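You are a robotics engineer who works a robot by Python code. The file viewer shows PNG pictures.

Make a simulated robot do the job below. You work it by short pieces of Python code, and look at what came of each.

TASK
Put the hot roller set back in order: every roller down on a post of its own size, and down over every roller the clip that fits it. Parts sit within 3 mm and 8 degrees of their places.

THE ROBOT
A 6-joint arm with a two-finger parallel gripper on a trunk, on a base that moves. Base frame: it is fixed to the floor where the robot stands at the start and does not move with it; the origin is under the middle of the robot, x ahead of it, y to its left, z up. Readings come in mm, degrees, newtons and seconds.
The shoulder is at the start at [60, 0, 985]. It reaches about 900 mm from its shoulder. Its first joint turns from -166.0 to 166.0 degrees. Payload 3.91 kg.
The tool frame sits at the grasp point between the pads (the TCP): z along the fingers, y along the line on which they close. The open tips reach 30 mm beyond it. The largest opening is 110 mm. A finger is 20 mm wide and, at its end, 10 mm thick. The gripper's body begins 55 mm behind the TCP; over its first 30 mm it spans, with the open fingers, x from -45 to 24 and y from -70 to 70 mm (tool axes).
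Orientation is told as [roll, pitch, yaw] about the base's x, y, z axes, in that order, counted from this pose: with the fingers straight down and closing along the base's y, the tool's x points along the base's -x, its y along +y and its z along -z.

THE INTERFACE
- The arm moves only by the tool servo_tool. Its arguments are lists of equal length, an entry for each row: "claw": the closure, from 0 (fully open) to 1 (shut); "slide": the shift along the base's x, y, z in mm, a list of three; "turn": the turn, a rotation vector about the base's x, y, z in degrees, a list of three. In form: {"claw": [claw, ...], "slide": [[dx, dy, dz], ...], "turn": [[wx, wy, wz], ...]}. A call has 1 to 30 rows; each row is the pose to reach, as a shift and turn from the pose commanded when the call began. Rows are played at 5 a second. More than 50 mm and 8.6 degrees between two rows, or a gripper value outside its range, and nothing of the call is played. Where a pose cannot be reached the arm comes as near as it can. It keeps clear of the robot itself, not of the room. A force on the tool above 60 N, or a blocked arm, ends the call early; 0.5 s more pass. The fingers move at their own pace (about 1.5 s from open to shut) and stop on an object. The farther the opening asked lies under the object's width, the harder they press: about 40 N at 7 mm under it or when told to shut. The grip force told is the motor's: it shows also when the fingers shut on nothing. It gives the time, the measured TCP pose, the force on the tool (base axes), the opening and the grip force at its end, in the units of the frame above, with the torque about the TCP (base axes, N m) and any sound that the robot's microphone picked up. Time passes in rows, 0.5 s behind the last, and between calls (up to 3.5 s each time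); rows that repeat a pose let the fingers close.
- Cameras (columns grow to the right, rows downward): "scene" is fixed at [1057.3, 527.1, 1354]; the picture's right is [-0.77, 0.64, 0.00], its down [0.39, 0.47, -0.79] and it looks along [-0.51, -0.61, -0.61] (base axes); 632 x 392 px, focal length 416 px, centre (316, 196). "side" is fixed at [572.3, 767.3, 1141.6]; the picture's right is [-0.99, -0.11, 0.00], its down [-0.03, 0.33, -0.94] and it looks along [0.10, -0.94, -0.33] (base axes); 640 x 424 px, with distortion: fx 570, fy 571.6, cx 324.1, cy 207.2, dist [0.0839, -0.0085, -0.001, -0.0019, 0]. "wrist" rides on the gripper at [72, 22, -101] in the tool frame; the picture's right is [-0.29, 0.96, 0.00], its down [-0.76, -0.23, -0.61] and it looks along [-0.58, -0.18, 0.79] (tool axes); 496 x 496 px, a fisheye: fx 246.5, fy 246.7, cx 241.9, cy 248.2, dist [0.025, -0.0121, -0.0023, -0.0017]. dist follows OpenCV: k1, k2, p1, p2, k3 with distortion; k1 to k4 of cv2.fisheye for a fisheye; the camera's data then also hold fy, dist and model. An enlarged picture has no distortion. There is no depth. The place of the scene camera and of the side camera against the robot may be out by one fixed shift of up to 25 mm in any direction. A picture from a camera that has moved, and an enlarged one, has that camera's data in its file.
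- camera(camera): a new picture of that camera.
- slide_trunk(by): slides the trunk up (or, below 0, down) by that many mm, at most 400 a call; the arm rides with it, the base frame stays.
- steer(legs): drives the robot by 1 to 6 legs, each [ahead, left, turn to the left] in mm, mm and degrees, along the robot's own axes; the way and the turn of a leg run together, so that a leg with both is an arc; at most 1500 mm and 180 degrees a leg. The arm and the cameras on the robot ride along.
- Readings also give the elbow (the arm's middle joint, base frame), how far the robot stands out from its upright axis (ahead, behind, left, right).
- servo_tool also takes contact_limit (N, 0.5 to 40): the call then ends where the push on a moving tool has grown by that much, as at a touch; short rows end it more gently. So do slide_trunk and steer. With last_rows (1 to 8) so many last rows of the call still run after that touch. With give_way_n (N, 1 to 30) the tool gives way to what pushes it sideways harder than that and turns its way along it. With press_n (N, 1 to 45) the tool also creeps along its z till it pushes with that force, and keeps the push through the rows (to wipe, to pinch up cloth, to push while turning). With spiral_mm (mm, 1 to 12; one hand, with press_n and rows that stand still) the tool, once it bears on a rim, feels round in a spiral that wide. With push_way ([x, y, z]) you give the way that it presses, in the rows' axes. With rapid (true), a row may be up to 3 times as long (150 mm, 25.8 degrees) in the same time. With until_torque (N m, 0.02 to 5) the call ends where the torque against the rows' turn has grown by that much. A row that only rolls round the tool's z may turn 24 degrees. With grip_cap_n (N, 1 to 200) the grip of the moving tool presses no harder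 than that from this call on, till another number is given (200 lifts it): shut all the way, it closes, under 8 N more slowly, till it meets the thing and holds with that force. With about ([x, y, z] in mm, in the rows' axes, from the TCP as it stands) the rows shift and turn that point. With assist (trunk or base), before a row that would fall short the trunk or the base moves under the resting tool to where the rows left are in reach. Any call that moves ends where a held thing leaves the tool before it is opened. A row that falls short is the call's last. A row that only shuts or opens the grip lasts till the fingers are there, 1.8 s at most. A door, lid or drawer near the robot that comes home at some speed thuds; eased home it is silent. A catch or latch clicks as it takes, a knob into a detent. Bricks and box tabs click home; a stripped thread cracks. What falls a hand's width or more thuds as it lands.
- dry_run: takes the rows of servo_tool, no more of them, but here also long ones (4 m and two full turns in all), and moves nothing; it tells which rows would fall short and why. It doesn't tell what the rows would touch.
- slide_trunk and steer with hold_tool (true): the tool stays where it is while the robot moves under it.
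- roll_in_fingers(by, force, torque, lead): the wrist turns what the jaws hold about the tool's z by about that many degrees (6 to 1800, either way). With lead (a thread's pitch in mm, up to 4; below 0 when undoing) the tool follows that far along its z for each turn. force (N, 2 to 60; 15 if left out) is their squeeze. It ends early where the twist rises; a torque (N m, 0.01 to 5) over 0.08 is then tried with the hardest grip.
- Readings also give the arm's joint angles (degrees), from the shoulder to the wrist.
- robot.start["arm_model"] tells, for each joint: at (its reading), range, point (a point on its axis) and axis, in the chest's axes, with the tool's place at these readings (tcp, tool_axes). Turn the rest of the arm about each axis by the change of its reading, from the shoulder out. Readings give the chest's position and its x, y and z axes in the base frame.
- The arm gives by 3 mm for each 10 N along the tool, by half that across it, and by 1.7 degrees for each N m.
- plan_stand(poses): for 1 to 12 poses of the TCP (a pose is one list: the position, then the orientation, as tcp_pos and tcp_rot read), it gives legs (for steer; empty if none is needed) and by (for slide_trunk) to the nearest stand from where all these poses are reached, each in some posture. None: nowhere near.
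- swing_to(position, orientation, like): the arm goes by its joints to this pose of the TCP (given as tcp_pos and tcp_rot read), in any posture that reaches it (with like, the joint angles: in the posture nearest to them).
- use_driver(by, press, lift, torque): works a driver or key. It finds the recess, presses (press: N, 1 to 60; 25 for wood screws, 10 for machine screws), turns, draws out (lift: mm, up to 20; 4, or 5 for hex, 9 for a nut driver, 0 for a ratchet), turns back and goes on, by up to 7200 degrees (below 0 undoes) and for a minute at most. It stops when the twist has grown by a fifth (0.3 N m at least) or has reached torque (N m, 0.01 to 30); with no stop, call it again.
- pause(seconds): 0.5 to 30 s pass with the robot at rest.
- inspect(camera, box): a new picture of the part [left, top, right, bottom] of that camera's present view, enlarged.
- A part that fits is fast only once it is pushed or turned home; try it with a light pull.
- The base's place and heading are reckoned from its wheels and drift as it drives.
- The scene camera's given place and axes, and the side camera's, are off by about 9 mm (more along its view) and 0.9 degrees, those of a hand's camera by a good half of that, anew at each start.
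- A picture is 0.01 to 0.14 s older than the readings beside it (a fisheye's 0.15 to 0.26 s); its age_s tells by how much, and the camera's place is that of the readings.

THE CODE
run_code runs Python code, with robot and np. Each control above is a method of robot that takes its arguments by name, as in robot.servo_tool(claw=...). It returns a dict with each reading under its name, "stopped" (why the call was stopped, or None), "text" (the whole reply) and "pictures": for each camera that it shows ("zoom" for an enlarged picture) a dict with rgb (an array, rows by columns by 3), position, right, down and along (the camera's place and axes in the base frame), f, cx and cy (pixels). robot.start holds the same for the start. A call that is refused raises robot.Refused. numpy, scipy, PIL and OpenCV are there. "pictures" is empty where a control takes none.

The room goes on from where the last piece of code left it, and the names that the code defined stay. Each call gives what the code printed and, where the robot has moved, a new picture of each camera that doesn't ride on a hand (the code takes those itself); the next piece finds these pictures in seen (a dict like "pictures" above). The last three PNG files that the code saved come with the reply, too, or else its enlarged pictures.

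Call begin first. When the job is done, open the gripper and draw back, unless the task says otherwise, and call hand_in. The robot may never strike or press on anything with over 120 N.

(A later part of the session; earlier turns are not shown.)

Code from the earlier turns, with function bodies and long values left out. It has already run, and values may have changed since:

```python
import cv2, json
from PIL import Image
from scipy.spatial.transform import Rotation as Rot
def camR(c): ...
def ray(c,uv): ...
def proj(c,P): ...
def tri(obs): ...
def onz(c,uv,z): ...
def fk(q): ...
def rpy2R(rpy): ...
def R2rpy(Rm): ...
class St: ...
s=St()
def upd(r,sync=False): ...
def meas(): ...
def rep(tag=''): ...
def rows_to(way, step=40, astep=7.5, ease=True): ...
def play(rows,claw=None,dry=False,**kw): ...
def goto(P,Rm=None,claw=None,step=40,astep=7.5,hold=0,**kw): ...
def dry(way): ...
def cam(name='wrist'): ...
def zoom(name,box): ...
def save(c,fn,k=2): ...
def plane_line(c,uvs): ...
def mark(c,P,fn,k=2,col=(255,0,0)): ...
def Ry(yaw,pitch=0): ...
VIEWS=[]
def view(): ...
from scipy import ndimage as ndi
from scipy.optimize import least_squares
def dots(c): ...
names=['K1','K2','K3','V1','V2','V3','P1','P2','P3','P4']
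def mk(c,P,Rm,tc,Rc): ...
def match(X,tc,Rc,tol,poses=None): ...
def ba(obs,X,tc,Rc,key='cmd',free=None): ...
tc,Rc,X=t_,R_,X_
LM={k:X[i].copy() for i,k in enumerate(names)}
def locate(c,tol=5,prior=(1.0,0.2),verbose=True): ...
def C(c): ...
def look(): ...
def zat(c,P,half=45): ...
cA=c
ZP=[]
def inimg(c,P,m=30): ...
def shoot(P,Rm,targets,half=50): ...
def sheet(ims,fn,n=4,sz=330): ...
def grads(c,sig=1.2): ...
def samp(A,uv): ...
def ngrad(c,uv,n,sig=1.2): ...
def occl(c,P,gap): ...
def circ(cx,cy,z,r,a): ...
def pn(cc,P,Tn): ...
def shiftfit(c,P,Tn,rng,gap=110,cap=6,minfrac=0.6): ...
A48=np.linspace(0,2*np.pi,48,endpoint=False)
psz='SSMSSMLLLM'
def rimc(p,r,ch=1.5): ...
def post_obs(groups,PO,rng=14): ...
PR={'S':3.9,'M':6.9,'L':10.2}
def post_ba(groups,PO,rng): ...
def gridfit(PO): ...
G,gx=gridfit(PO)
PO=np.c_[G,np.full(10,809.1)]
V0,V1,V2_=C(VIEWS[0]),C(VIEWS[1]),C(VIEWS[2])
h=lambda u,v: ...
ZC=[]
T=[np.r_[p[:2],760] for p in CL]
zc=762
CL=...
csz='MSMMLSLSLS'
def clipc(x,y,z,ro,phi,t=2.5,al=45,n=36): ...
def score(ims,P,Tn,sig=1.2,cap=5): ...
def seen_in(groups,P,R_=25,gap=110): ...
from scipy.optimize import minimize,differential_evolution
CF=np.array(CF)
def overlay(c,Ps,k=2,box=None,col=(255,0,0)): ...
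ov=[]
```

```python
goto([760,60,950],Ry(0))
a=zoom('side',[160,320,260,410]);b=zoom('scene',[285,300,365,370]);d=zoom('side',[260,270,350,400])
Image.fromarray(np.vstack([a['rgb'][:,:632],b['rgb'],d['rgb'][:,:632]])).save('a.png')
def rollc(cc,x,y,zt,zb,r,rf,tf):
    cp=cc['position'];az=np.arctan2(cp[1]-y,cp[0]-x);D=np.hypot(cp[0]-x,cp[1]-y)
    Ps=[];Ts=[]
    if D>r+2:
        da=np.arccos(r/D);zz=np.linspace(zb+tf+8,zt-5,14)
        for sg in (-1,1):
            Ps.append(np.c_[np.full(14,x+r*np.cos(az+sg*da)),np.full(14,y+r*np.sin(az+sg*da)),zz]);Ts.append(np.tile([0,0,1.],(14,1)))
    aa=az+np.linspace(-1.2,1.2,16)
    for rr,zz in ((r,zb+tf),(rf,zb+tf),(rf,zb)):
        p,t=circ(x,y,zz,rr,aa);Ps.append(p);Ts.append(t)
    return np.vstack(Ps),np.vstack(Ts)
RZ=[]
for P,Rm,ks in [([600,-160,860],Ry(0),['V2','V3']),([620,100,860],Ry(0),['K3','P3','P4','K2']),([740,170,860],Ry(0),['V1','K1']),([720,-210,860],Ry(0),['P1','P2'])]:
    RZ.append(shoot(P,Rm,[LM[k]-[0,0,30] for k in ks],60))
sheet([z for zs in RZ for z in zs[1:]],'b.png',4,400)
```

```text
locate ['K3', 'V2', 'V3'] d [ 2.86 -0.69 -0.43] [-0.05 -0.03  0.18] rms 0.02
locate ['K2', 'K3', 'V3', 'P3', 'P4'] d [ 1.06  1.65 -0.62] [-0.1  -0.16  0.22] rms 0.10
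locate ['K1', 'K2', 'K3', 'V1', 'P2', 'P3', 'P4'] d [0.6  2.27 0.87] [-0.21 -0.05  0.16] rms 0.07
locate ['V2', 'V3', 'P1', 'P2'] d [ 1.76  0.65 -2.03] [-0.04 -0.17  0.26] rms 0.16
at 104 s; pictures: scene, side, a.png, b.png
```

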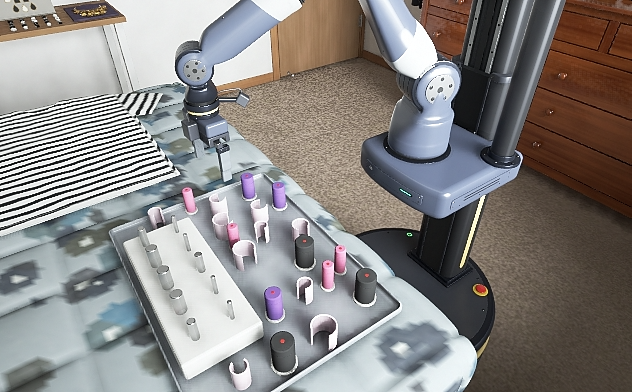

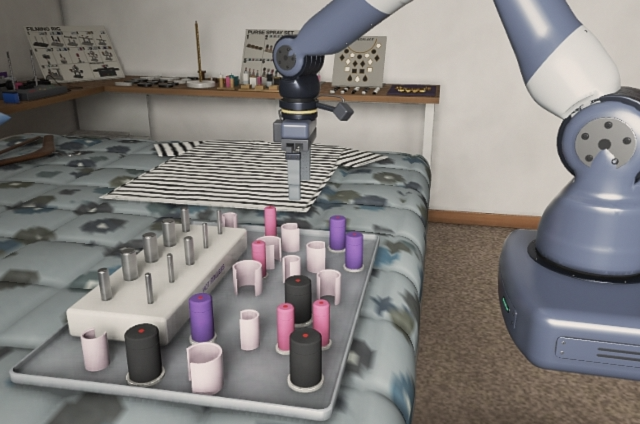

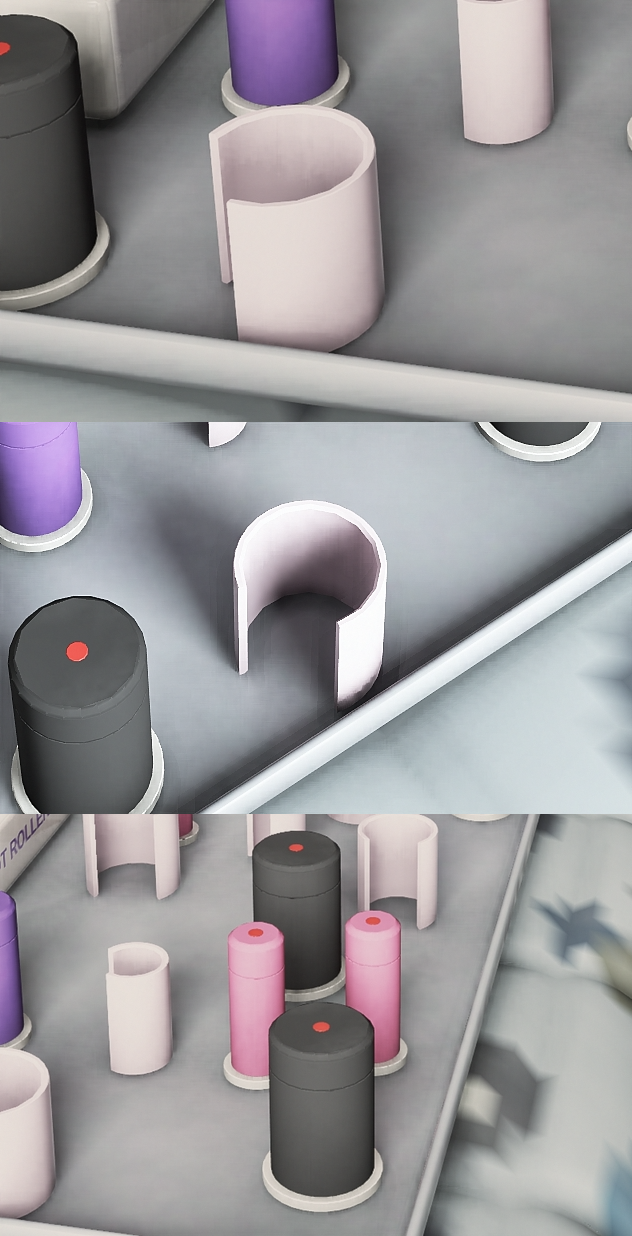

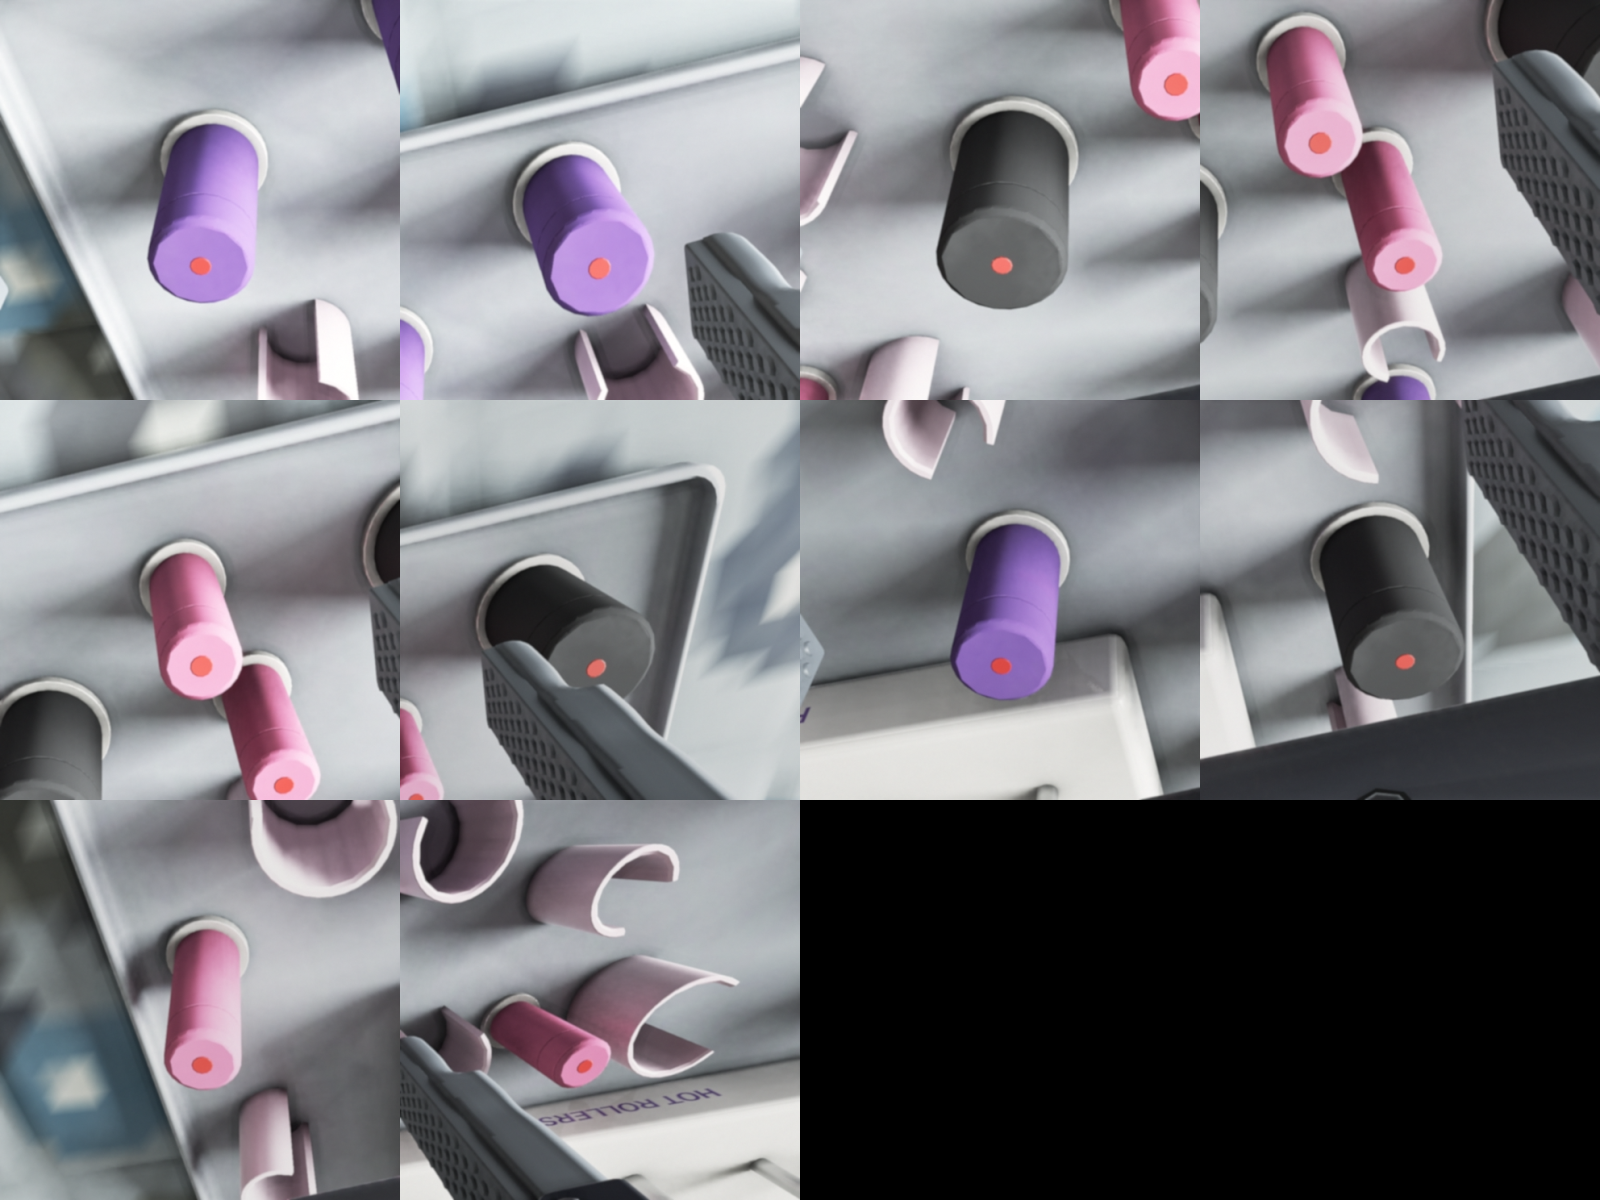

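```python
ov=[]
for zs,ks in zip(RZ,[['V2','V3'],['K3','P3','P4','K2'],['V1','K1'],['P1','P2']]):
    for z,k in zip(zs[1:],ks):
        if k in('K2','P2','P3'): continue
        cc=C(z);r0={'P':10.5,'V':14.5,'K':18.5}[k[0]];p=LM[k]
        f=lambda x:-score([(z,cc)],*rollc(cc,p[0]+x[4],p[1]+x[5],783,x[0],x[1],x[2],x[3]),sig=1.3,cap=8)
        r=differential_evolution(f,[(712,728),(r0-1.5,r0+1.5),(r0+2,r0+6),(2,4),(-.6,.6),(-.6,.6)],popsize=12,maxiter=60,seed=1,tol=1e-3,polish=False)
        print(k,r.x,-r.fun);x=r.x;ov.append(overlay(z,rollc(cc,p[0]+x[4],p[1]+x[5],783,*x[:4])[0],box=40))
sheet(ov,'a.png',4,380)
# base top height
for zb in np.arange(755,772,1.0):
    t=[]
    for i in range(10):
        for z,cc in seen_in(ZP,np.r_[PO[i,:2],zb],PR[psz[i]]):
            cp=cc['position'];az=np.arctan2(cp[1]-PO[i,1],cp[0]-PO[i,0])
            t.append(score([(z,cc)],*circ(*PO[i,:2],zb,PR[psz[i]],az+np.linspace(-1,1,12))))
    print(zb,round(np.mean(t),2),end='; ')
```

```text
V2 [723.9   14.82  18.19   2.02   0.32   0.58] 6.1993734400431
V3 [724.46  14.9   18.19   2.01   0.33   0.26] 7.024080213982171
K3 [723.58  18.63  22.07   2.     0.59   0.6 ] 7.5759516867758085
P4 [724.66  10.98  14.26   2.01   0.47   0.49] 7.616495399217747
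V1 [723.73  14.91  18.64   2.73   0.44   0.27] 7.412621854627483
K1 [725.53  18.74  22.51   2.01   0.2    0.58] 7.613728115322639
P1 [723.74  10.87  14.3    2.21   0.59   0.08] 6.365724710433675
755.0 1.03; 756.0 1.17; 757.0 1.36; 758.0 1.58; 759.0 1.83; 760.0 2.17; 761.0 2.53; 762.0 2.96; 763.0 3.54; 764.0 4.11; 765.0 4.31; 766.0 3.7; 767.0 3.87; 768.0 4.27; 769.0 4.01; 770.0 3.26; 771.0 2.45;
at 104 s; pictures: a.png
```

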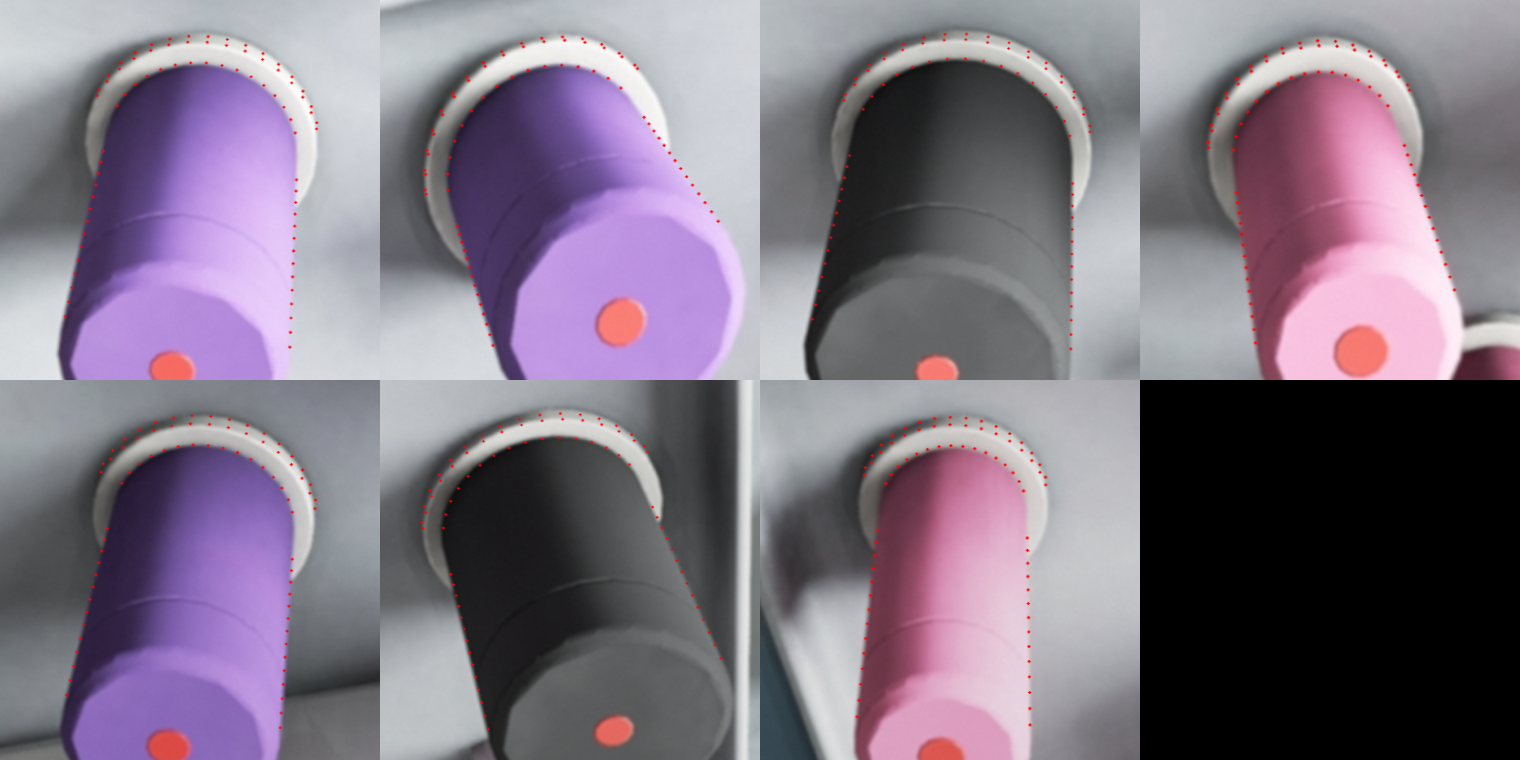

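```python
goto([880,-20,900],Ry(0))
FZ=[]
for cl in (0.5,0.72):
    r=play([(s.P,s.R)]*2,claw=cl);rep()
    c=look();g=r['finger_gap']
    z=zat(c,c['pose'][0]+c['pose'][1]@[0,0,15],85);z['gap']=g;FZ.append(z)
    Q=np.array([[x,sg*g/2,zz] for sg in(-1,1) for x in(-10,10) for zz in (30,20,10,0,-10,-20)])
    Image.fromarray(overlay(z,c['pose'][0]+Q@c['pose'][1].T)).save('f%d.png'%len(FZ))
```

```text
t=107 pos [882.8 -18.2 899.5] rot [-0.1, 0.2, 0.2] err [ 2.8  1.8 -0.5] rerr [-0.1  0.2  0.2] F [0.6, 0.3, -0.2] gap 55.7 gf 0.0  []
locate ['K1', 'V1', 'P1', 'P2'] d [ 1.66  1.9  -0.43] [-0.13 -0.03  0.18] rms 0.06
 t=108 pos [882.6 -19.3 899.8] rot [0.1, 0.0, 0.3] err [ 2.6  0.7 -0.2] rerr [0.1 0.  0.3] F [0.3, 0.3, 0.1] gap 30.2 gf 0.0  []
locate ['K1', 'V1', 'P1', 'P2'] d [ 1.53  1.43 -0.28] [0.05 0.   0.18] rms 0.05
at 108 s; pictures: scene, side, f1.png, f2.png
```

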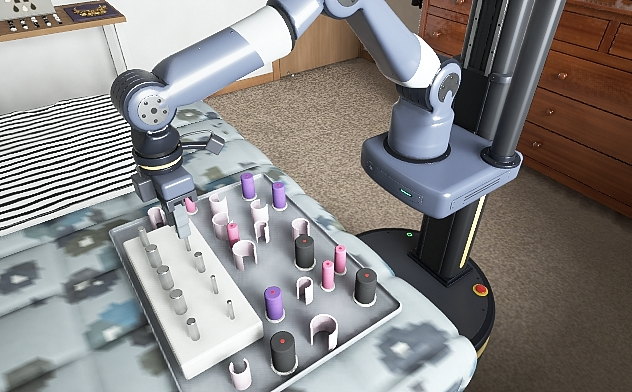

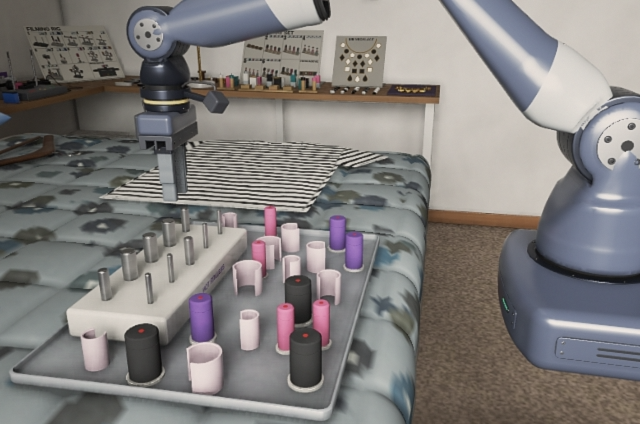

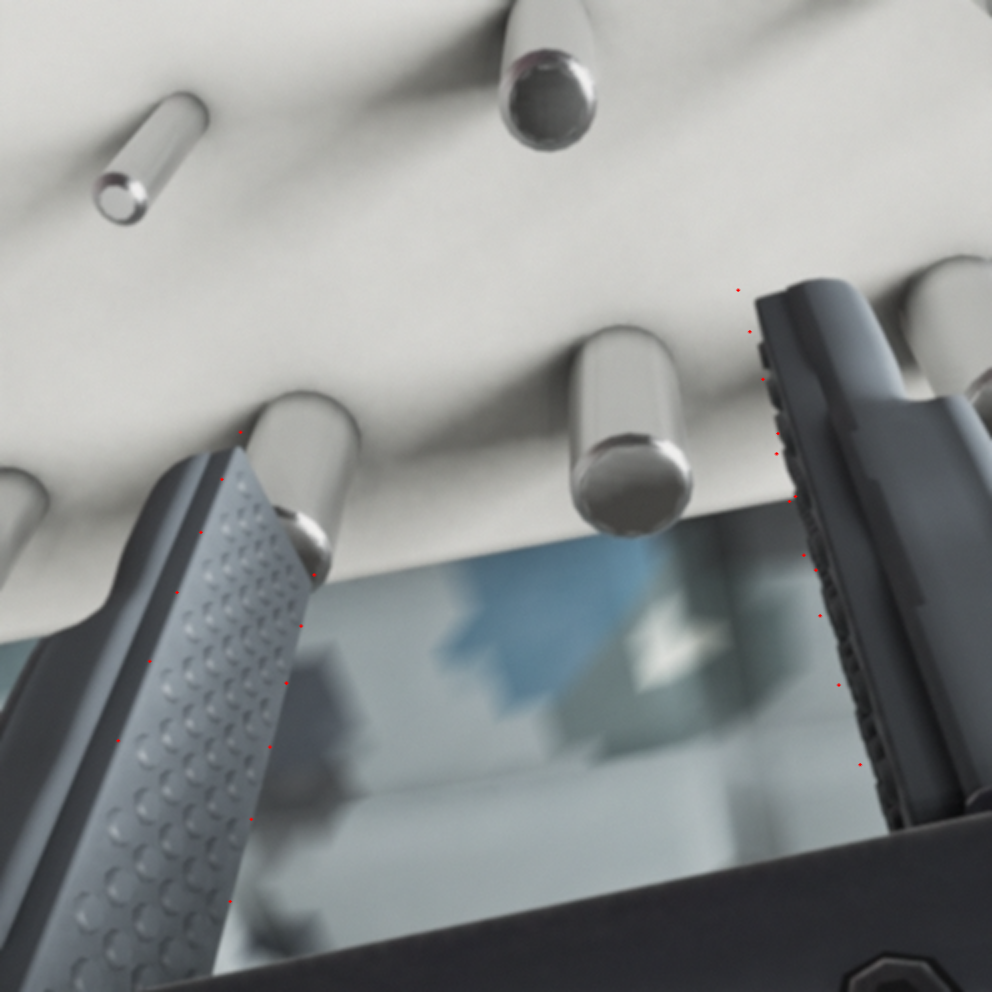

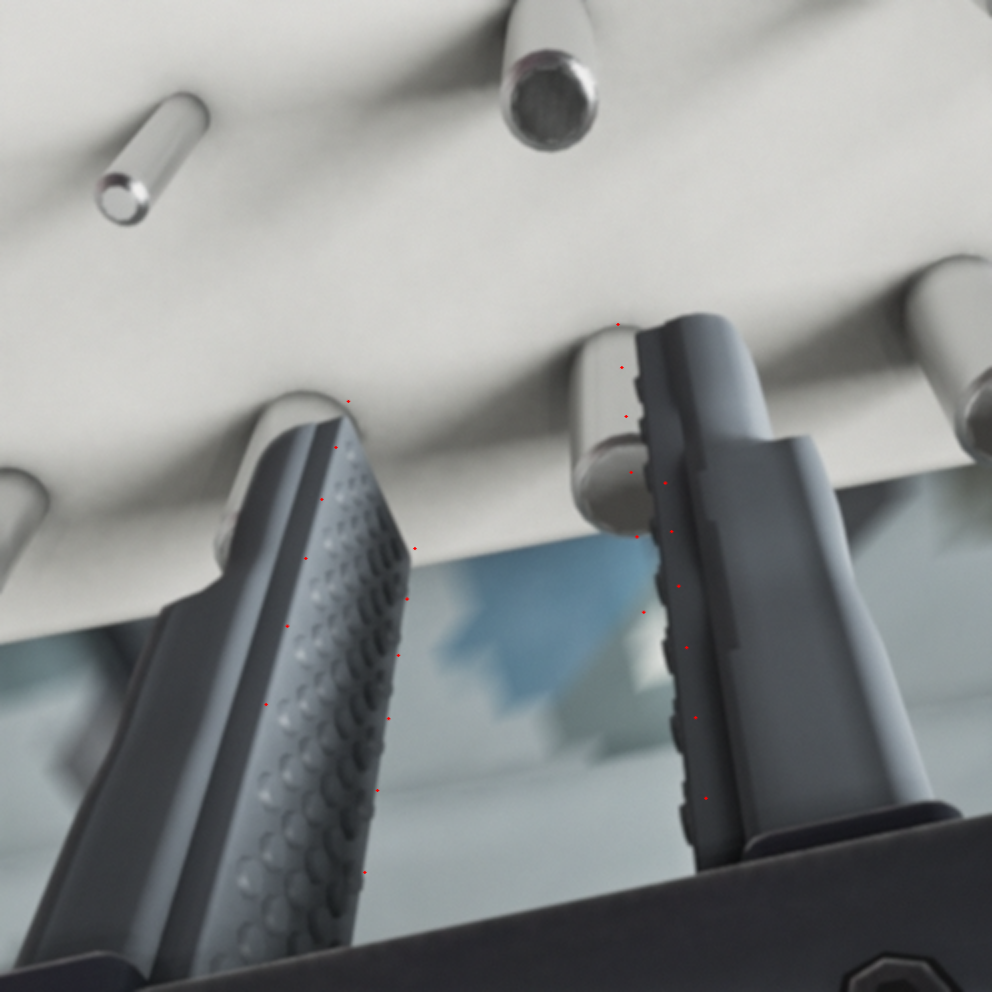

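```python
def zdot(z,uv0,rad=45):
    im=z['rgb'].astype(float);f=ndi.gaussian_filter(im[...,0]-im[...,2],1.0)
    yy,xx=np.mgrid[:f.shape[0],:f.shape[1]];near=np.hypot(xx-uv0[0],yy-uv0[1])<rad
    if not near.any(): return None
    g=ndi.gaussian_filter(f,4)*near;v,u=np.unravel_index(g.argmax(),g.shape);pk=f[v,u]
    lab,_=ndi.label(f>pk*0.75);m=lab==lab[v,u]
    ring=ndi.binary_dilation(m,iterations=7)&~ndi.binary_dilation(m,iterations=4);bg=np.median(f[ring])
    if pk-bg<25 or m.sum()>6000: return None
    w=np.clip((f-bg)/(pk-bg)*2-0.5,0,1)*ndi.binary_dilation(m,iterations=3)
    return np.array([(w*xx).sum()/w.sum(),(w*yy).sum()/w.sum(),w.sum()])
E=[]
for zs in RZ+ZC:
    c=zs[0];D=dots(c);D=D[D[:,2]>28]
    for z in zs[1:]:
        for k,p in LM.items():
            u=proj(C(z),p)[0]
            if u.min()<30 or u.max()>466 or occl(z,p,110)[0]: continue
            d=zdot(z,u,25)
            if d is None: continue
            uf=proj(C(c),C(c)['position']+100*ray(C(z),d[:2]))[0];e=np.linalg.norm(D[:,:2]-uf,axis=1)
            if e.min()<2: E.append(np.r_[uf,D[e.argmin(),:2]-uf,z['f']])
E=np.array(E);print(E);print(np.median(E,0))
```

```text
[[ 215.78  242.65   -0.61   -0.56  953.8 ]
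 [ 296.52  181.86   -0.48   -0.5   827.9 ]
 [ 217.39  254.41   -0.57   -0.46  962.5 ]
 [ 272.21  197.84   -0.82   -0.53  962.5 ]
 [ 299.99  237.99   -0.62   -0.61  916.3 ]
 [ 272.2   197.83   -0.81   -0.53  916.3 ]
 [ 272.24  197.89   -0.85   -0.58  891.4 ]
 [ 210.73  254.59   -0.58   -0.58  956.7 ]
 [ 230.74  254.34   -0.65   -0.52  969.4 ]
 [ 411.69  194.34   -0.46   -0.45  528.5 ]
 [ 177.48  217.37   -0.56   -0.56 1170.7 ]
 [ 360.7   151.78   -0.61   -0.47  580.  ]
 [  69.31  220.58   -0.34   -0.35  839.6 ]
 [ 359.51   44.28   -0.49   -0.25  476.2 ]
 [ 298.12   56.08   -0.58   -0.37  719.7 ]]
[272.21 197.89  -0.58  -0.52 916.3 ]
at 108 s; pictures: none, as the robot has not moved
```

```python
def mk(c,P,Rm,tc,Rc):
    d={k:c[k] for k in ('f','fy','cx','cy','dist','model') if k in c}; d['position']=P+Rm@tc; M=Rm@Rc; d['right'],d['down'],d['along']=M[:,0],M[:,1],M[:,2]
    if d.get('model')=='fisheye': d['cx']=c['cx']-0.57; d['cy']=c['cy']-0.52
    return d
allg=ZP+ZC+RZ
VIEWS=VIEWS[:26]+[zs[0] for zs in allg]+[cA]
for c in VIEWS:
    c['dots']=dots(c); c['mid']=(0.5*(c['cmd'][0]+c['tcp'][0]),Rot.from_matrix([c['cmd'][1],c['tcp'][1]]).mean().as_matrix())
obs=match(X,tc,Rc,2.0,[c['pose'] for c in VIEWS])
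tc,Rc,X,dp,e=ba(obs,X,tc,Rc,'mid',(0.8,0.12));print(X,dp.std(0))
for i,c in enumerate(VIEWS): c['pose']=(c['mid'][0]+dp[i,:3],Rot.from_rotvec(np.radians(dp[i,3:])).as_matrix()@c['mid'][1])
for zs in allg:
    for z in zs[1:]: z['pose']=zs[0]['pose']
LM={k:X[i].copy() for i,k in enumerate(names)}
PO=post_ba(ZP,PO,6);print(PO);G,gx=gridfit(PO)
def toolcam(c): return mk(c,np.zeros(3),np.eye(3),tc,Rc)
fo=[(FZ[0],55.7,10,-1,(240,447)),(FZ[0],55.7,-10,-1,(311,588)),(FZ[0],55.7,10,1,(755,300)),(FZ[1],30.2,10,-1,(342,417)),(FZ[1],30.2,-10,-1,(411,560)),(FZ[1],30.2,10,1,(636,334)),(cA,109.7,10,-1,(284,454)),(cA,109.7,-10,-1,(314,499)),(cA,109.7,10,1,(651,352))]
r=least_squares(lambda x:np.concatenate([proj(toolcam(c),[xx*x[4]+x[0],sg*(g/2+x[3])+x[1],30+x[2]])[0]-h(*uv) for c,g,xx,sg,uv in fo]),[0,0,0,0,1]);print(r.x,r.fun)
```

```text
mid (0.8, 0.12) n 231 rms 0.10738040483797386 med 0.061372094817301104 tc [ 66.31  25.74 -95.27] drot [0.04 0.11 0.26]
[[ 842.65  216.54  783.28]
 [ 649.84  205.1   783.1 ]
 [ 681.44   66.39  783.  ]
 [ 800.45  130.52  783.17]
 [ 650.06 -193.02  783.08]
 [ 614.44 -115.45  782.98]
 [ 784.19 -233.08  783.04]
 [ 767.19  -62.07  783.03]
 [ 685.31  140.96  782.96]
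 [ 641.12  126.07  782.9 ]] [0.64 0.64 0.55 0.08 0.04 0.1 ]
n [4 6 7 4 4 2 4 3 3 2] med 0.24747957987208125 rms 0.412811135292303
[[ 854.33 -137.49  807.68]
 [ 859.32  -73.63  807.75]
 [ 864.4    -9.56  808.02]
 [ 869.48   54.11  808.08]
 [ 874.43  117.88  808.29]
 [ 917.86 -142.49  808.88]
 [ 923.19  -78.72  807.98]
 [ 928.21  -14.89  807.63]
 [ 932.98   49.04  807.84]
 [ 938.46  112.85  808.1 ]]
[896.27 -12.29  -0.08  63.95  64.05] -4.542501164382386 [[-0.09 -0.   -0.01 -0.02  0.11  0.14 -0.12 -0.07  0.24 -0.18]
 [ 0.04  0.03 -0.2  -0.03  0.06 -0.02  0.05  0.07 -0.02  0.02]]
[-0.31  0.32 -0.67  1.04  0.98] [-1.55  0.31 -0.52 -0.42  0.82 -0.12  1.55 -0.08  0.03  0.38 -0.39  0.15  1.14 -0.53  0.37  0.61 -1.37 -0.54]
at 108 s; pictures: none, as the robot has not moved
```

```python
PO=np.c_[G,np.full(10,808.0)]
CRO={'S':14.2,'M':18.2,'L':22.2};CT=2.6;CH=42.0
def clip_model(cp,o,Rm,ro,t=None,H=None,al=45,n=28):
    # o: centre of top rim; Rm: columns = opening dir, side, up. Returns visible edge points and tangents
    t=t or CT;H=H or CH;ri=ro-t;q=(cp-o)@Rm;a=np.radians(np.linspace(al+2,360-al-2,n));Ps=[];Ts=[];kind=[]
    def add(p,tn,k): Ps.append(p);Ts.append(tn);kind.extend([k]*len(p))
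    add(*circ(0,0,0,ro,a),0);add(*circ(0,0,0,ri,a),1)
    p,tn=circ(0,0,-H,ro,a);m=((q-p)[:,:2]*p[:,:2]).sum(1)>0;add(p[m],tn[m],2)
    p,tn=circ(0,0,-H,ri,a);m=((q-p)[:,:2]*p[:,:2]).sum(1)<0;add(p[m],tn[m],3)
    zz=np.linspace(-H+2,-2,10);up=np.tile([0,0,1.],(10,1));D=np.hypot(*q[:2]);az=np.arctan2(q[1],q[0])
    if D>ro+.5:
        for sg in(-1,1):
            b=(az+sg*np.arccos(ro/D))%(2*np.pi)
            if np.radians(al)<b<np.radians(360-al): add(np.c_[np.full(10,ro*np.cos(b)),np.full(10,ro*np.sin(b)),zz],up,4)
    for sg in(-1,1):
        b=np.radians(sg*al);d=np.array([np.cos(b),np.sin(b),0]);nf=np.array([np.sin(b),-np.cos(b),0])*sg
        for rr,ns in((ro,d),(ri,-d)):
            if (q-d*rr)@nf>0 or (q-d*rr)@ns>0: add(np.c_[np.full(10,rr*d[0]),np.full(10,rr*d[1]),zz],up,5)
        add(np.array([d*(ro-t*k) for k in(.3,.7)]),np.array([d,d]),6)
    P=np.vstack(Ps);T=np.vstack(Ts);kind=np.array(kind)
    d=q-P;L=np.linalg.norm(d,axis=1);d/=L[:,None];vis=np.ones(len(P),bool)
    for rm in (ro-.35*t,ro-.65*t):
        A=(d[:,:2]**2).sum(1)+1e-12;B=(P[:,:2]*d[:,:2]).sum(1);Cc=(P[:,:2]**2).sum(1)-rm*rm;disc=B*B-A*Cc
        for sg in(-1,1):
            tt=(-B+sg*np.sqrt(np.maximum(disc,0)))/A;Q=P+d*tt[:,None]
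            vis&=~((disc>0)&(tt>0.2)&(Q[:,2]<0.8)&(Q[:,2]>-H)&(abs(np.degrees(np.arctan2(Q[:,1],Q[:,0])))>al-1)&(P[:,2]<-.1))
    return o+P[vis]@Rm.T,T[vis]@Rm.T,kind[vis]
def cR(phi,tx=0,ty=0): return Rot.from_rotvec(np.radians([tx,ty,0])).as_matrix()@Rot.from_euler('z',phi,degrees=True).as_matrix()
def cscore(ims,o,Rm,ro,sig=1.2,cap=5,gap=110,**kw):
    tot=0
    for z,cc in ims:
        P,T,k=clip_model(cc['position'],o,Rm,ro,**kw);uv,n=pn(cc,P,T);m=(uv.min(1)>3)&(uv.max(1)<492)
        if gap: m&=~occl(z,P,gap)
        if m.sum()>10: tot+=(cap*np.tanh(ngrad(z,uv[m],n[m],sig)/cap)).mean()
    return tot/len(ims)
def nm(f,x0,st,maxfev=500):
    x0=np.array(x0,float);return minimize(f,x0,method='Nelder-Mead',options=dict(initial_simplex=x0+np.r_[np.zeros((1,len(x0))),np.diag(st)],maxfev=maxfev,xatol=.02,fatol=.001))
init=[(676.8,-103.8,-172),(710.4,-43.9,44),(645.5,5.8,87),(735.8,-184.7,-166),(762,-112.4,170),(864.6,-229.4,115),(773.9,-8.9,92),(733.5,138.4,1),(766,225,26),(910.7,200.2,-108)]
CF=[];ov=[]
for i,(x,y,ph) in enumerate(init):
    ro=CRO[csz[i]];ims=seen_in(ZC,[x,y,765],ro+1);best=None
    for dx,dy in((0,0),(1,0),(-1,0),(0,1),(0,-1)):
        r=nm(lambda v:-cscore(ims,np.r_[v[:2],765],cR(v[2]),ro,sig=2.2,cap=3),[x+dx,y+dy,ph],[.8,.8,6],80)
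        if best is None or r.fun<best.fun: best=r
    v=best.x
    r=nm(lambda v:-cscore(ims,v[:3],cR(*v[3:6]),v[6],H=v[7],t=v[8]),[v[0],v[1],765,v[2],0,0,ro,42,2.6],[.3,.3,1,2,1,1,.2,1.5,.2],700);v=r.x
    print(i,csz[i],len(ims),v,round(-r.fun,2));CF.append(v)
    for z,cc in ims[:2]: ov.append(overlay(z,clip_model(cc['position'],v[:3],cR(*v[3:6]),v[6],H=v[7],t=v[8])[0],box=20))
CF=np.array(CF);sheet(ov,'a.png',5,300)
```

```text
0 M 3 [ 675.93 -104.23  764.77 -172.08   -0.04   -0.23   18.34   42.13    2.57] 4.18
1 S 3 [709.97 -44.3  764.52  43.1   -0.31   0.11  14.28  41.56   2.64] 4.24
2 M 3 [644.56   5.92 764.72  88.    -0.23   0.39  18.36  40.47   2.97] 4.22
3 M 3 [ 734.98 -185.17  764.6  -163.48   -0.26   -0.01   18.27   43.32    2.78] 4.12
4 L 4 [ 761.71 -113.22  764.34  170.12   -0.3     0.1    22.32   42.5     2.87] 4.41
5 S 2 [ 864.45 -231.18  764.09  126.79   -0.06    0.36   14.38   40.01    3.02] 3.55
6 L 4 [773.66  -9.43 764.17  91.1   -0.35   0.1   22.38  41.67   2.75] 4.39
7 S 2 [735.41 138.97 764.26   2.72   0.8    0.18  14.4   43.79   2.65] 2.97
8 L 2 [767.41 227.01 763.67  26.45  -0.17  -0.44  22.38  43.32   2.48] 4.57
9 S 1 [ 910.46  199.48  766.26 -109.47   -0.95    2.13   14.34   36.96    2.73] 4.66
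at 108 s; pictures: a.png
```

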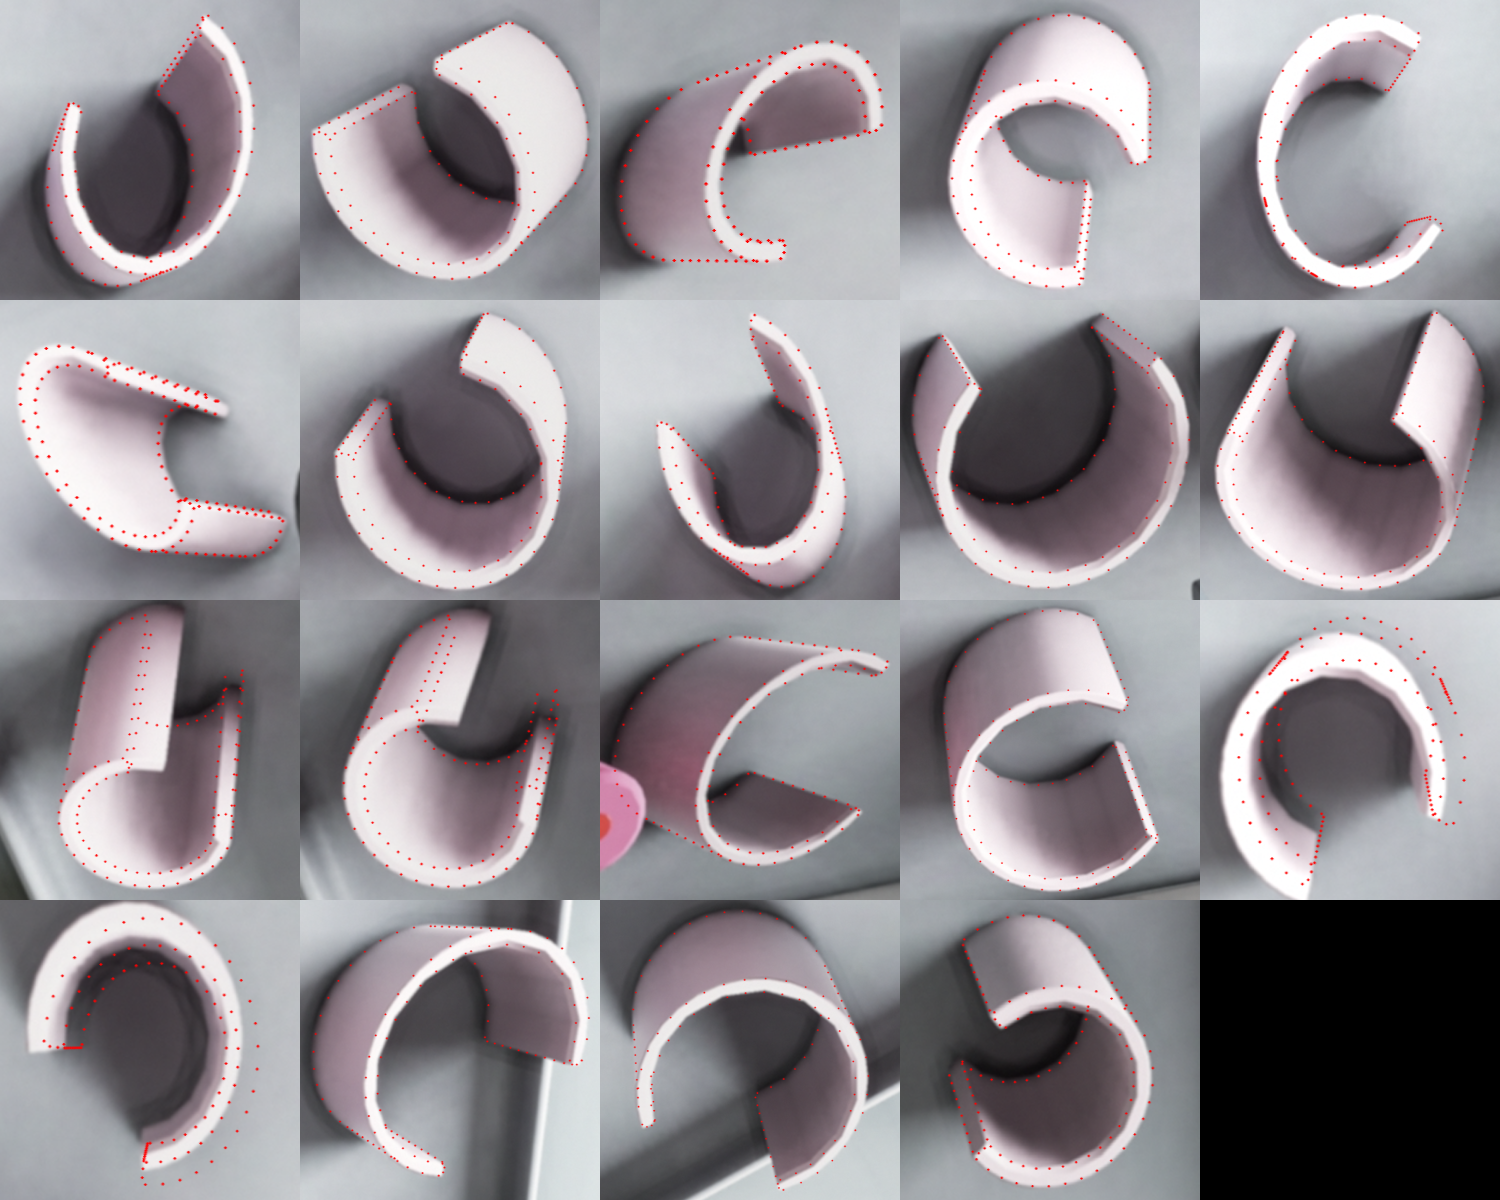

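```python
CRO={'S':14.3,'M':18.3,'L':22.35};CT=2.7;CH=42.0;ZCL=764.4;ZT=722.4;ZB=765.0;ZR=783.05
RR={'S':10.9,'M':14.85,'L':18.75}
rsz={k:{'P':'S','V':'M','K':'L'}[k[0]] for k in names}
def clip_search(ims,x,y,ph,ro,rng=3.0,prng=20,z=ZCL,gap=110):
    best=[]
    for p in np.arange(ph-prng,ph+prng+1,5):
        g=np.arange(-rng,rng+.01,.5);GG=np.stack(np.meshgrid(g,g),-1).reshape(-1,2);sc=np.zeros(len(GG))
        for zz,cc in ims:
            P,T,k=clip_model(cc['position'],np.array([x,y,z]),cR(p),ro);uv,n=pn(cc,P,T);m=(uv.min(1)>3)&(uv.max(1)<492)&~occl(zz,P,gap)
            U=proj(cc,(P[m][None]+np.c_[GG,0*GG[:,0]][:,None]).reshape(-1,3)).reshape(len(GG),-1,2)
            sc+=(4*np.tanh(ngrad(zz,U,n[m][None],1.8)/4)).mean(1)
        best.append((sc.max(),x+GG[sc.argmax(),0],y+GG[sc.argmax(),1],p))
    b=max(best);r=nm(lambda v:-cscore(ims,np.r_[v[:2],z],cR(v[2]),ro,gap=gap),b[1:],[.25,.25,2],120)
    return r.x,-r.fun
CP={};ov=[]
for i in range(10):
    ro=CRO[csz[i]];ims=seen_in(ZC,np.r_[CF[i,:2],765],ro+1);v,sc=clip_search(ims,*CF[i,:2],CF[i,3],ro,3.5,25 if i in(5,7,9) else 5);CP[i]=v;print(i,csz[i],v,round(sc,2))
    if i in (5,7,9):
        for z,cc in ims[:2]: ov.append(overlay(z,clip_model(cc['position'],np.r_[v[:2],ZCL],cR(v[2]),ro)[0],box=20))
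sheet(ov,'a.png',5,300)
tcam=toolcam(FZ[1])
for uv in [(810,437),(772,440),(735,320),(930,800),(160,607),(222,575)]:
    d=ray(tcam,h(*uv));print(uv,tc+d*(9.7-tc[0])/d[0]-[0,0.3,0])
ROL={k:dict(p=LM[k][:2].copy(),top=ZR,post=None) for k in names}
CLP={i:dict(p=CP[i][:2].copy(),phi=CP[i][2],top=ZCL,post=None) for i in range(10)}
def obstacles(skip=()):
    o=[(k,v['p'],RR[rsz[k]],v['top']) for k,v in ROL.items()]+[('c%d'%i,v['p'],CRO[csz[i]],v['top']) for i,v in CLP.items()]+[('post%d'%i,PO[i,:2],PR[psz[i]],808) for i in range(10)]
    return [x for x in o if x[0] not in skip]
def clearance(p,yaw,gap,ztip,skip=()):
    Rm=Ry(yaw);best=(99,None)
    for nme,q,r,top in obstacles(skip):
        l=(np.r_[q-p[:2],0])@Rm
        for th,z0 in((11.5,ztip),(18.5,ztip+19)):
            if top>z0-4:
                d=np.hypot(max(abs(l[0])-10.5,0),max(abs(abs(l[1])-gap/2-th/2)-th/2,0))-r
                if d<best[0]: best=(round(float(d),1),nme)
    return best
for k in names:
    print(k,[(y,)+clearance(ROL[k]['p'],y,2*RR[rsz[k]]+14,761,[k]) for y in(-90,-60,-30,0,30,60)])
```

```text
0 M [ 676.02 -104.34 -172.6 ] 4.12
1 S [709.93 -44.38  43.17] 4.22
2 M [644.46   5.9   88.04] 4.16
3 M [ 734.98 -185.15 -163.28] 4.09
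4 L [ 761.7  -113.21  170.26] 4.38
5 S [ 864.28 -231.16  100.43] 4.13
6 L [773.62  -9.44  91.4 ] 4.37
7 S [736.1  136.7   11.19] 4.48
8 L [767.48 226.55  27.11] 4.49
9 S [ 910.94  199.23 -109.09] 4.58
(810, 437) [ 9.7  29.85  0.05]
(772, 440) [ 9.7  26.79  1.16]
(735, 320) [ 9.7  26.32 25.68]
(930, 800) [  9.7   30.15 -42.45]
(160, 607) [  9.7  -30.21   0.29]
(222, 575) [  9.7  -24.59   3.02]
K1 [(-90, 15.6, 'c8'), (-60, 20.1, 'c8'), (-30, 36.5, 'V1'), (0, 37.6, 'V1'), (30, 27.4, 'c9'), (60, 15.3, 'c8')]
K2 [(-90, 42.7, 'P3'), (-60, 42.8, 'P4'), (-30, 24.8, 'P4'), (0, 21.0, 'P3'), (30, 18.1, 'P3'), (60, 22.1, 'P3')]
K3 [(-90, 31.7, 'c2'), (-60, 16.0, 'c2'), (-30, 15.3, 'c2'), (0, 16.9, 'c2'), (30, 16.7, 'P4'), (60, 18.5, 'P4')]
V1 [(-90, 16.7, 'c7'), (-60, 18.9, 'c7'), (-30, 34.0, 'c7'), (0, 36.8, 'K1'), (30, 28.0, 'c7'), (60, 16.0, 'c7')]
V2 [(-90, 33.3, 'c3'), (-60, 32.5, 'c3'), (-30, 39.3, 'c0'), (0, 30.1, 'V3'), (30, 29.8, 'V3'), (60, 33.8, 'V3')]
V3 [(-90, 9.9, 'c0'), (-60, 9.4, 'c0'), (-30, 19.6, 'c0'), (0, 30.1, 'V2'), (30, 29.8, 'V2'), (60, 14.9, 'c0')]
P1 [(-90, 24.0, 'c3'), (-60, 35.2, 'c5'), (-30, 37.8, 'c3'), (0, 24.6, 'c3'), (30, 19.3, 'c3'), (60, 19.4, 'c3')]
P2 [(-90, 14.5, 'c1'), (-60, 8.7, 'c4'), (-30, -1.9, 'c4'), (0, -0.6, 'c4'), (30, 0.9, 'c4'), (60, 14.2, 'c4')]
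P3 [(-90, -2.0, 'P4'), (-60, -1.6, 'P4'), (-30, 9.4, 'P4'), (0, 18.6, 'K2'), (30, 17.1, 'c7'), (60, 5.8, 'c7')]
P4 [(-90, -2.0, 'P3'), (-60, -1.6, 'P3'), (-30, 9.4, 'P3'), (0, 19.1, 'K3'), (30, 16.7, 'K3'), (60, 13.6, 'P3')]
at 108 s; pictures: a.png
```

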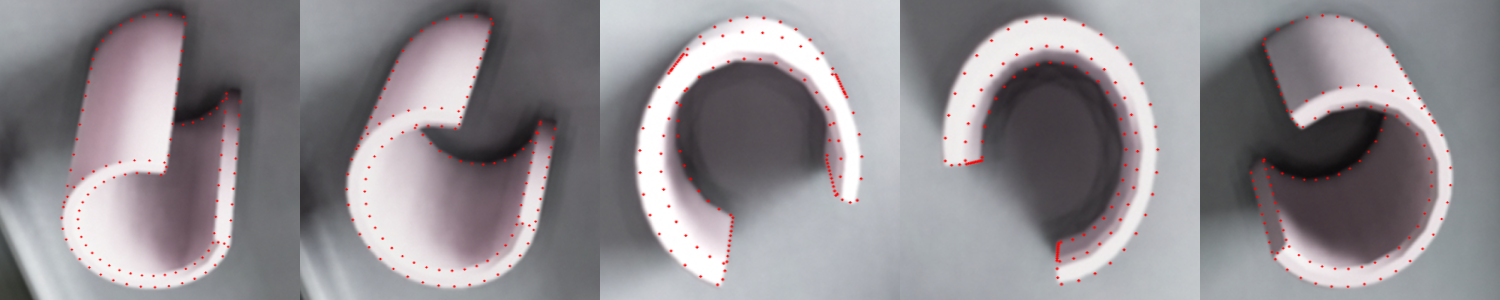

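```python
JAW=np.array([-0.3,0.3,0.0])
def g2c(g): return float(np.clip(1-g/110.,0,1))
def locate(c,zs=(),tol=5,prior=(0.9,0.15),verbose=True,extra=None):
    P0=0.5*(c['cmd'][0]+c['tcp'][0]);Ra=Rot.from_matrix([c['cmd'][1],c['tcp'][1]]).mean().as_matrix()
    c['pose']=(P0,Ra);gap=s.r['finger_gap']
    D=dots(c);D=D[D[:,2]>28];ks=list(LM);XX=np.array([LM[k] for k in ks]).reshape(-1,3);m=[]
    if len(ks) and len(D):
        uv=proj(C(c),XX);oc=occl(c,XX,gap)
        for j in range(len(XX)):
            e=np.linalg.norm(D[:,:2]-uv[j],axis=1);k=e.argmin()
            if e[k]<tol and np.hypot(D[k,0]-242,D[k,1]-248)<272 and not oc[j] and 6<D[k,0]<489 and D[k,1]>6: m.append((c,XX[j],D[k,:2],0.13,ks[j]))
    def pose(x): return P0+x[:3],Rot.from_rotvec(np.radians(x[3:])).as_matrix()@Ra
    def solve(m):
        f=lambda x: np.concatenate([(proj(mk(z,*pose(x),tc,Rc),p)[0]-u)/sg for z,p,u,sg,_ in m]+[x[:3]/prior[0],x[3:]/prior[1]])
        r=least_squares(f,np.zeros(6),loss='soft_l1',f_scale=2.);c['pose']=pose(r.x)
        for z in zs: z['pose']=c['pose']
        return r
    r=solve(m);m2=[]
    for rng in ((2.5,1.0) if zs else ()):
        m2=[]
        for z in zs:
            cc=C(z)
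            for i in range(10):
                if i in FULL or (extra is not None and extra(PO[i])): continue
                ppm=z['f']/np.linalg.norm(PO[i]-cc['position'])
                o=shiftfit(z,*rimc(PO[i],PR[psz[i]]),max(3,round(rng*ppm)),gap=gap,minfrac=0.95)
                if o is not None and o[1]>4.0: m2.append((z,PO[i],proj(cc,PO[i])[0]+o[0],0.5,'p%d'%i))
        r=solve(m+m2)
    c['used']=m+m2;c['res']=r.fun[:-6]
    if verbose: print('  loc',[a[4] for a in m+m2],'d',c['pose'][0]-c['cmd'][0],r.x[3:],'chi %.2f'%(np.sqrt((r.fun[:-6]**2).mean()) if len(m+m2) else 0))
    return c
FULL=set()
def look(boxes=(),**kw):
    c=cam();c['cmd']=(s.P.copy(),s.R.copy());c['gap']=s.r['finger_gap']
    c['zs']=[zoom('wrist',b) for b in boxes]
    return locate(c,c['zs'],**kw)
HB=[185,140,305,260]
def travel(P,Rm,zs=915,claw=None):
    P=np.array(P,float);z=max(zs,P[2]);way=[]
    if s.P[2]<z-1: way.append((np.r_[s.P[:2],z],s.R))
    way.append((np.r_[P[:2],z],Rm))
    if P[2]<z-1: way.append((P,Rm))
    t=dry(way);assert 'every row' in t,t
    rows=[]
    P0,Ra=s.P,s.R
    for w in way:
        rr=rows_to([w],35,7.5);rows+=rr+[rr[-1]];s.P,s.R=rr[-1]
    s.P,s.R=P0,Ra
    r=play(rows,claw);assert not r['stopped'];return r
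def jawerr(c,p):
    P,Rm=c['pose'];return p[:2]-(P+Rm@(JAW+[0,0,20]))[:2]
k='V3';yaw=0;p=ROL[k]['p'];gap=2*RR[rsz[k]]+14
travel(np.r_[p,826],Ry(yaw),890,g2c(gap));rep()
c=look();e=jawerr(c,p);print(e)
goto(np.r_[s.P[:2]+e,791],step=10,hold=1,contact_limit=8);rep()
c=look();e=jawerr(c,p);print(e);save(c,'a.png')
```

```text
t=111 pos [ 614.3 -114.9  826.6] rot [0.1, 0.1, 0.3] err [-0.14  0.55  0.6 ] rerr [0.1 0.1 0.3] F [-0.8, 0.3, -0.2] gap 43.4 gf 0.0  []
  loc ['K3', 'V3'] d [-1.   -0.01 -0.22] [-0.06  0.04  0.09] chi 0.08
[ 0.73 -0.28]
 t=113 pos [ 615.1 -117.3  793.2] rot [0.1, 0.0, 0.3] err [-0.08 -1.57  2.2 ] rerr [0.1 0.  0.3] F [-0.1, 0.2, 0.0] gap 43.4 gf 0.0  []
  loc ['K3', 'V3'] d [ 0.25 -0.13  1.05] [-0.09  0.03  0.15] chi 0.14
[-1.28  0.13]
at 113 s; pictures: scene, side, a.png
```

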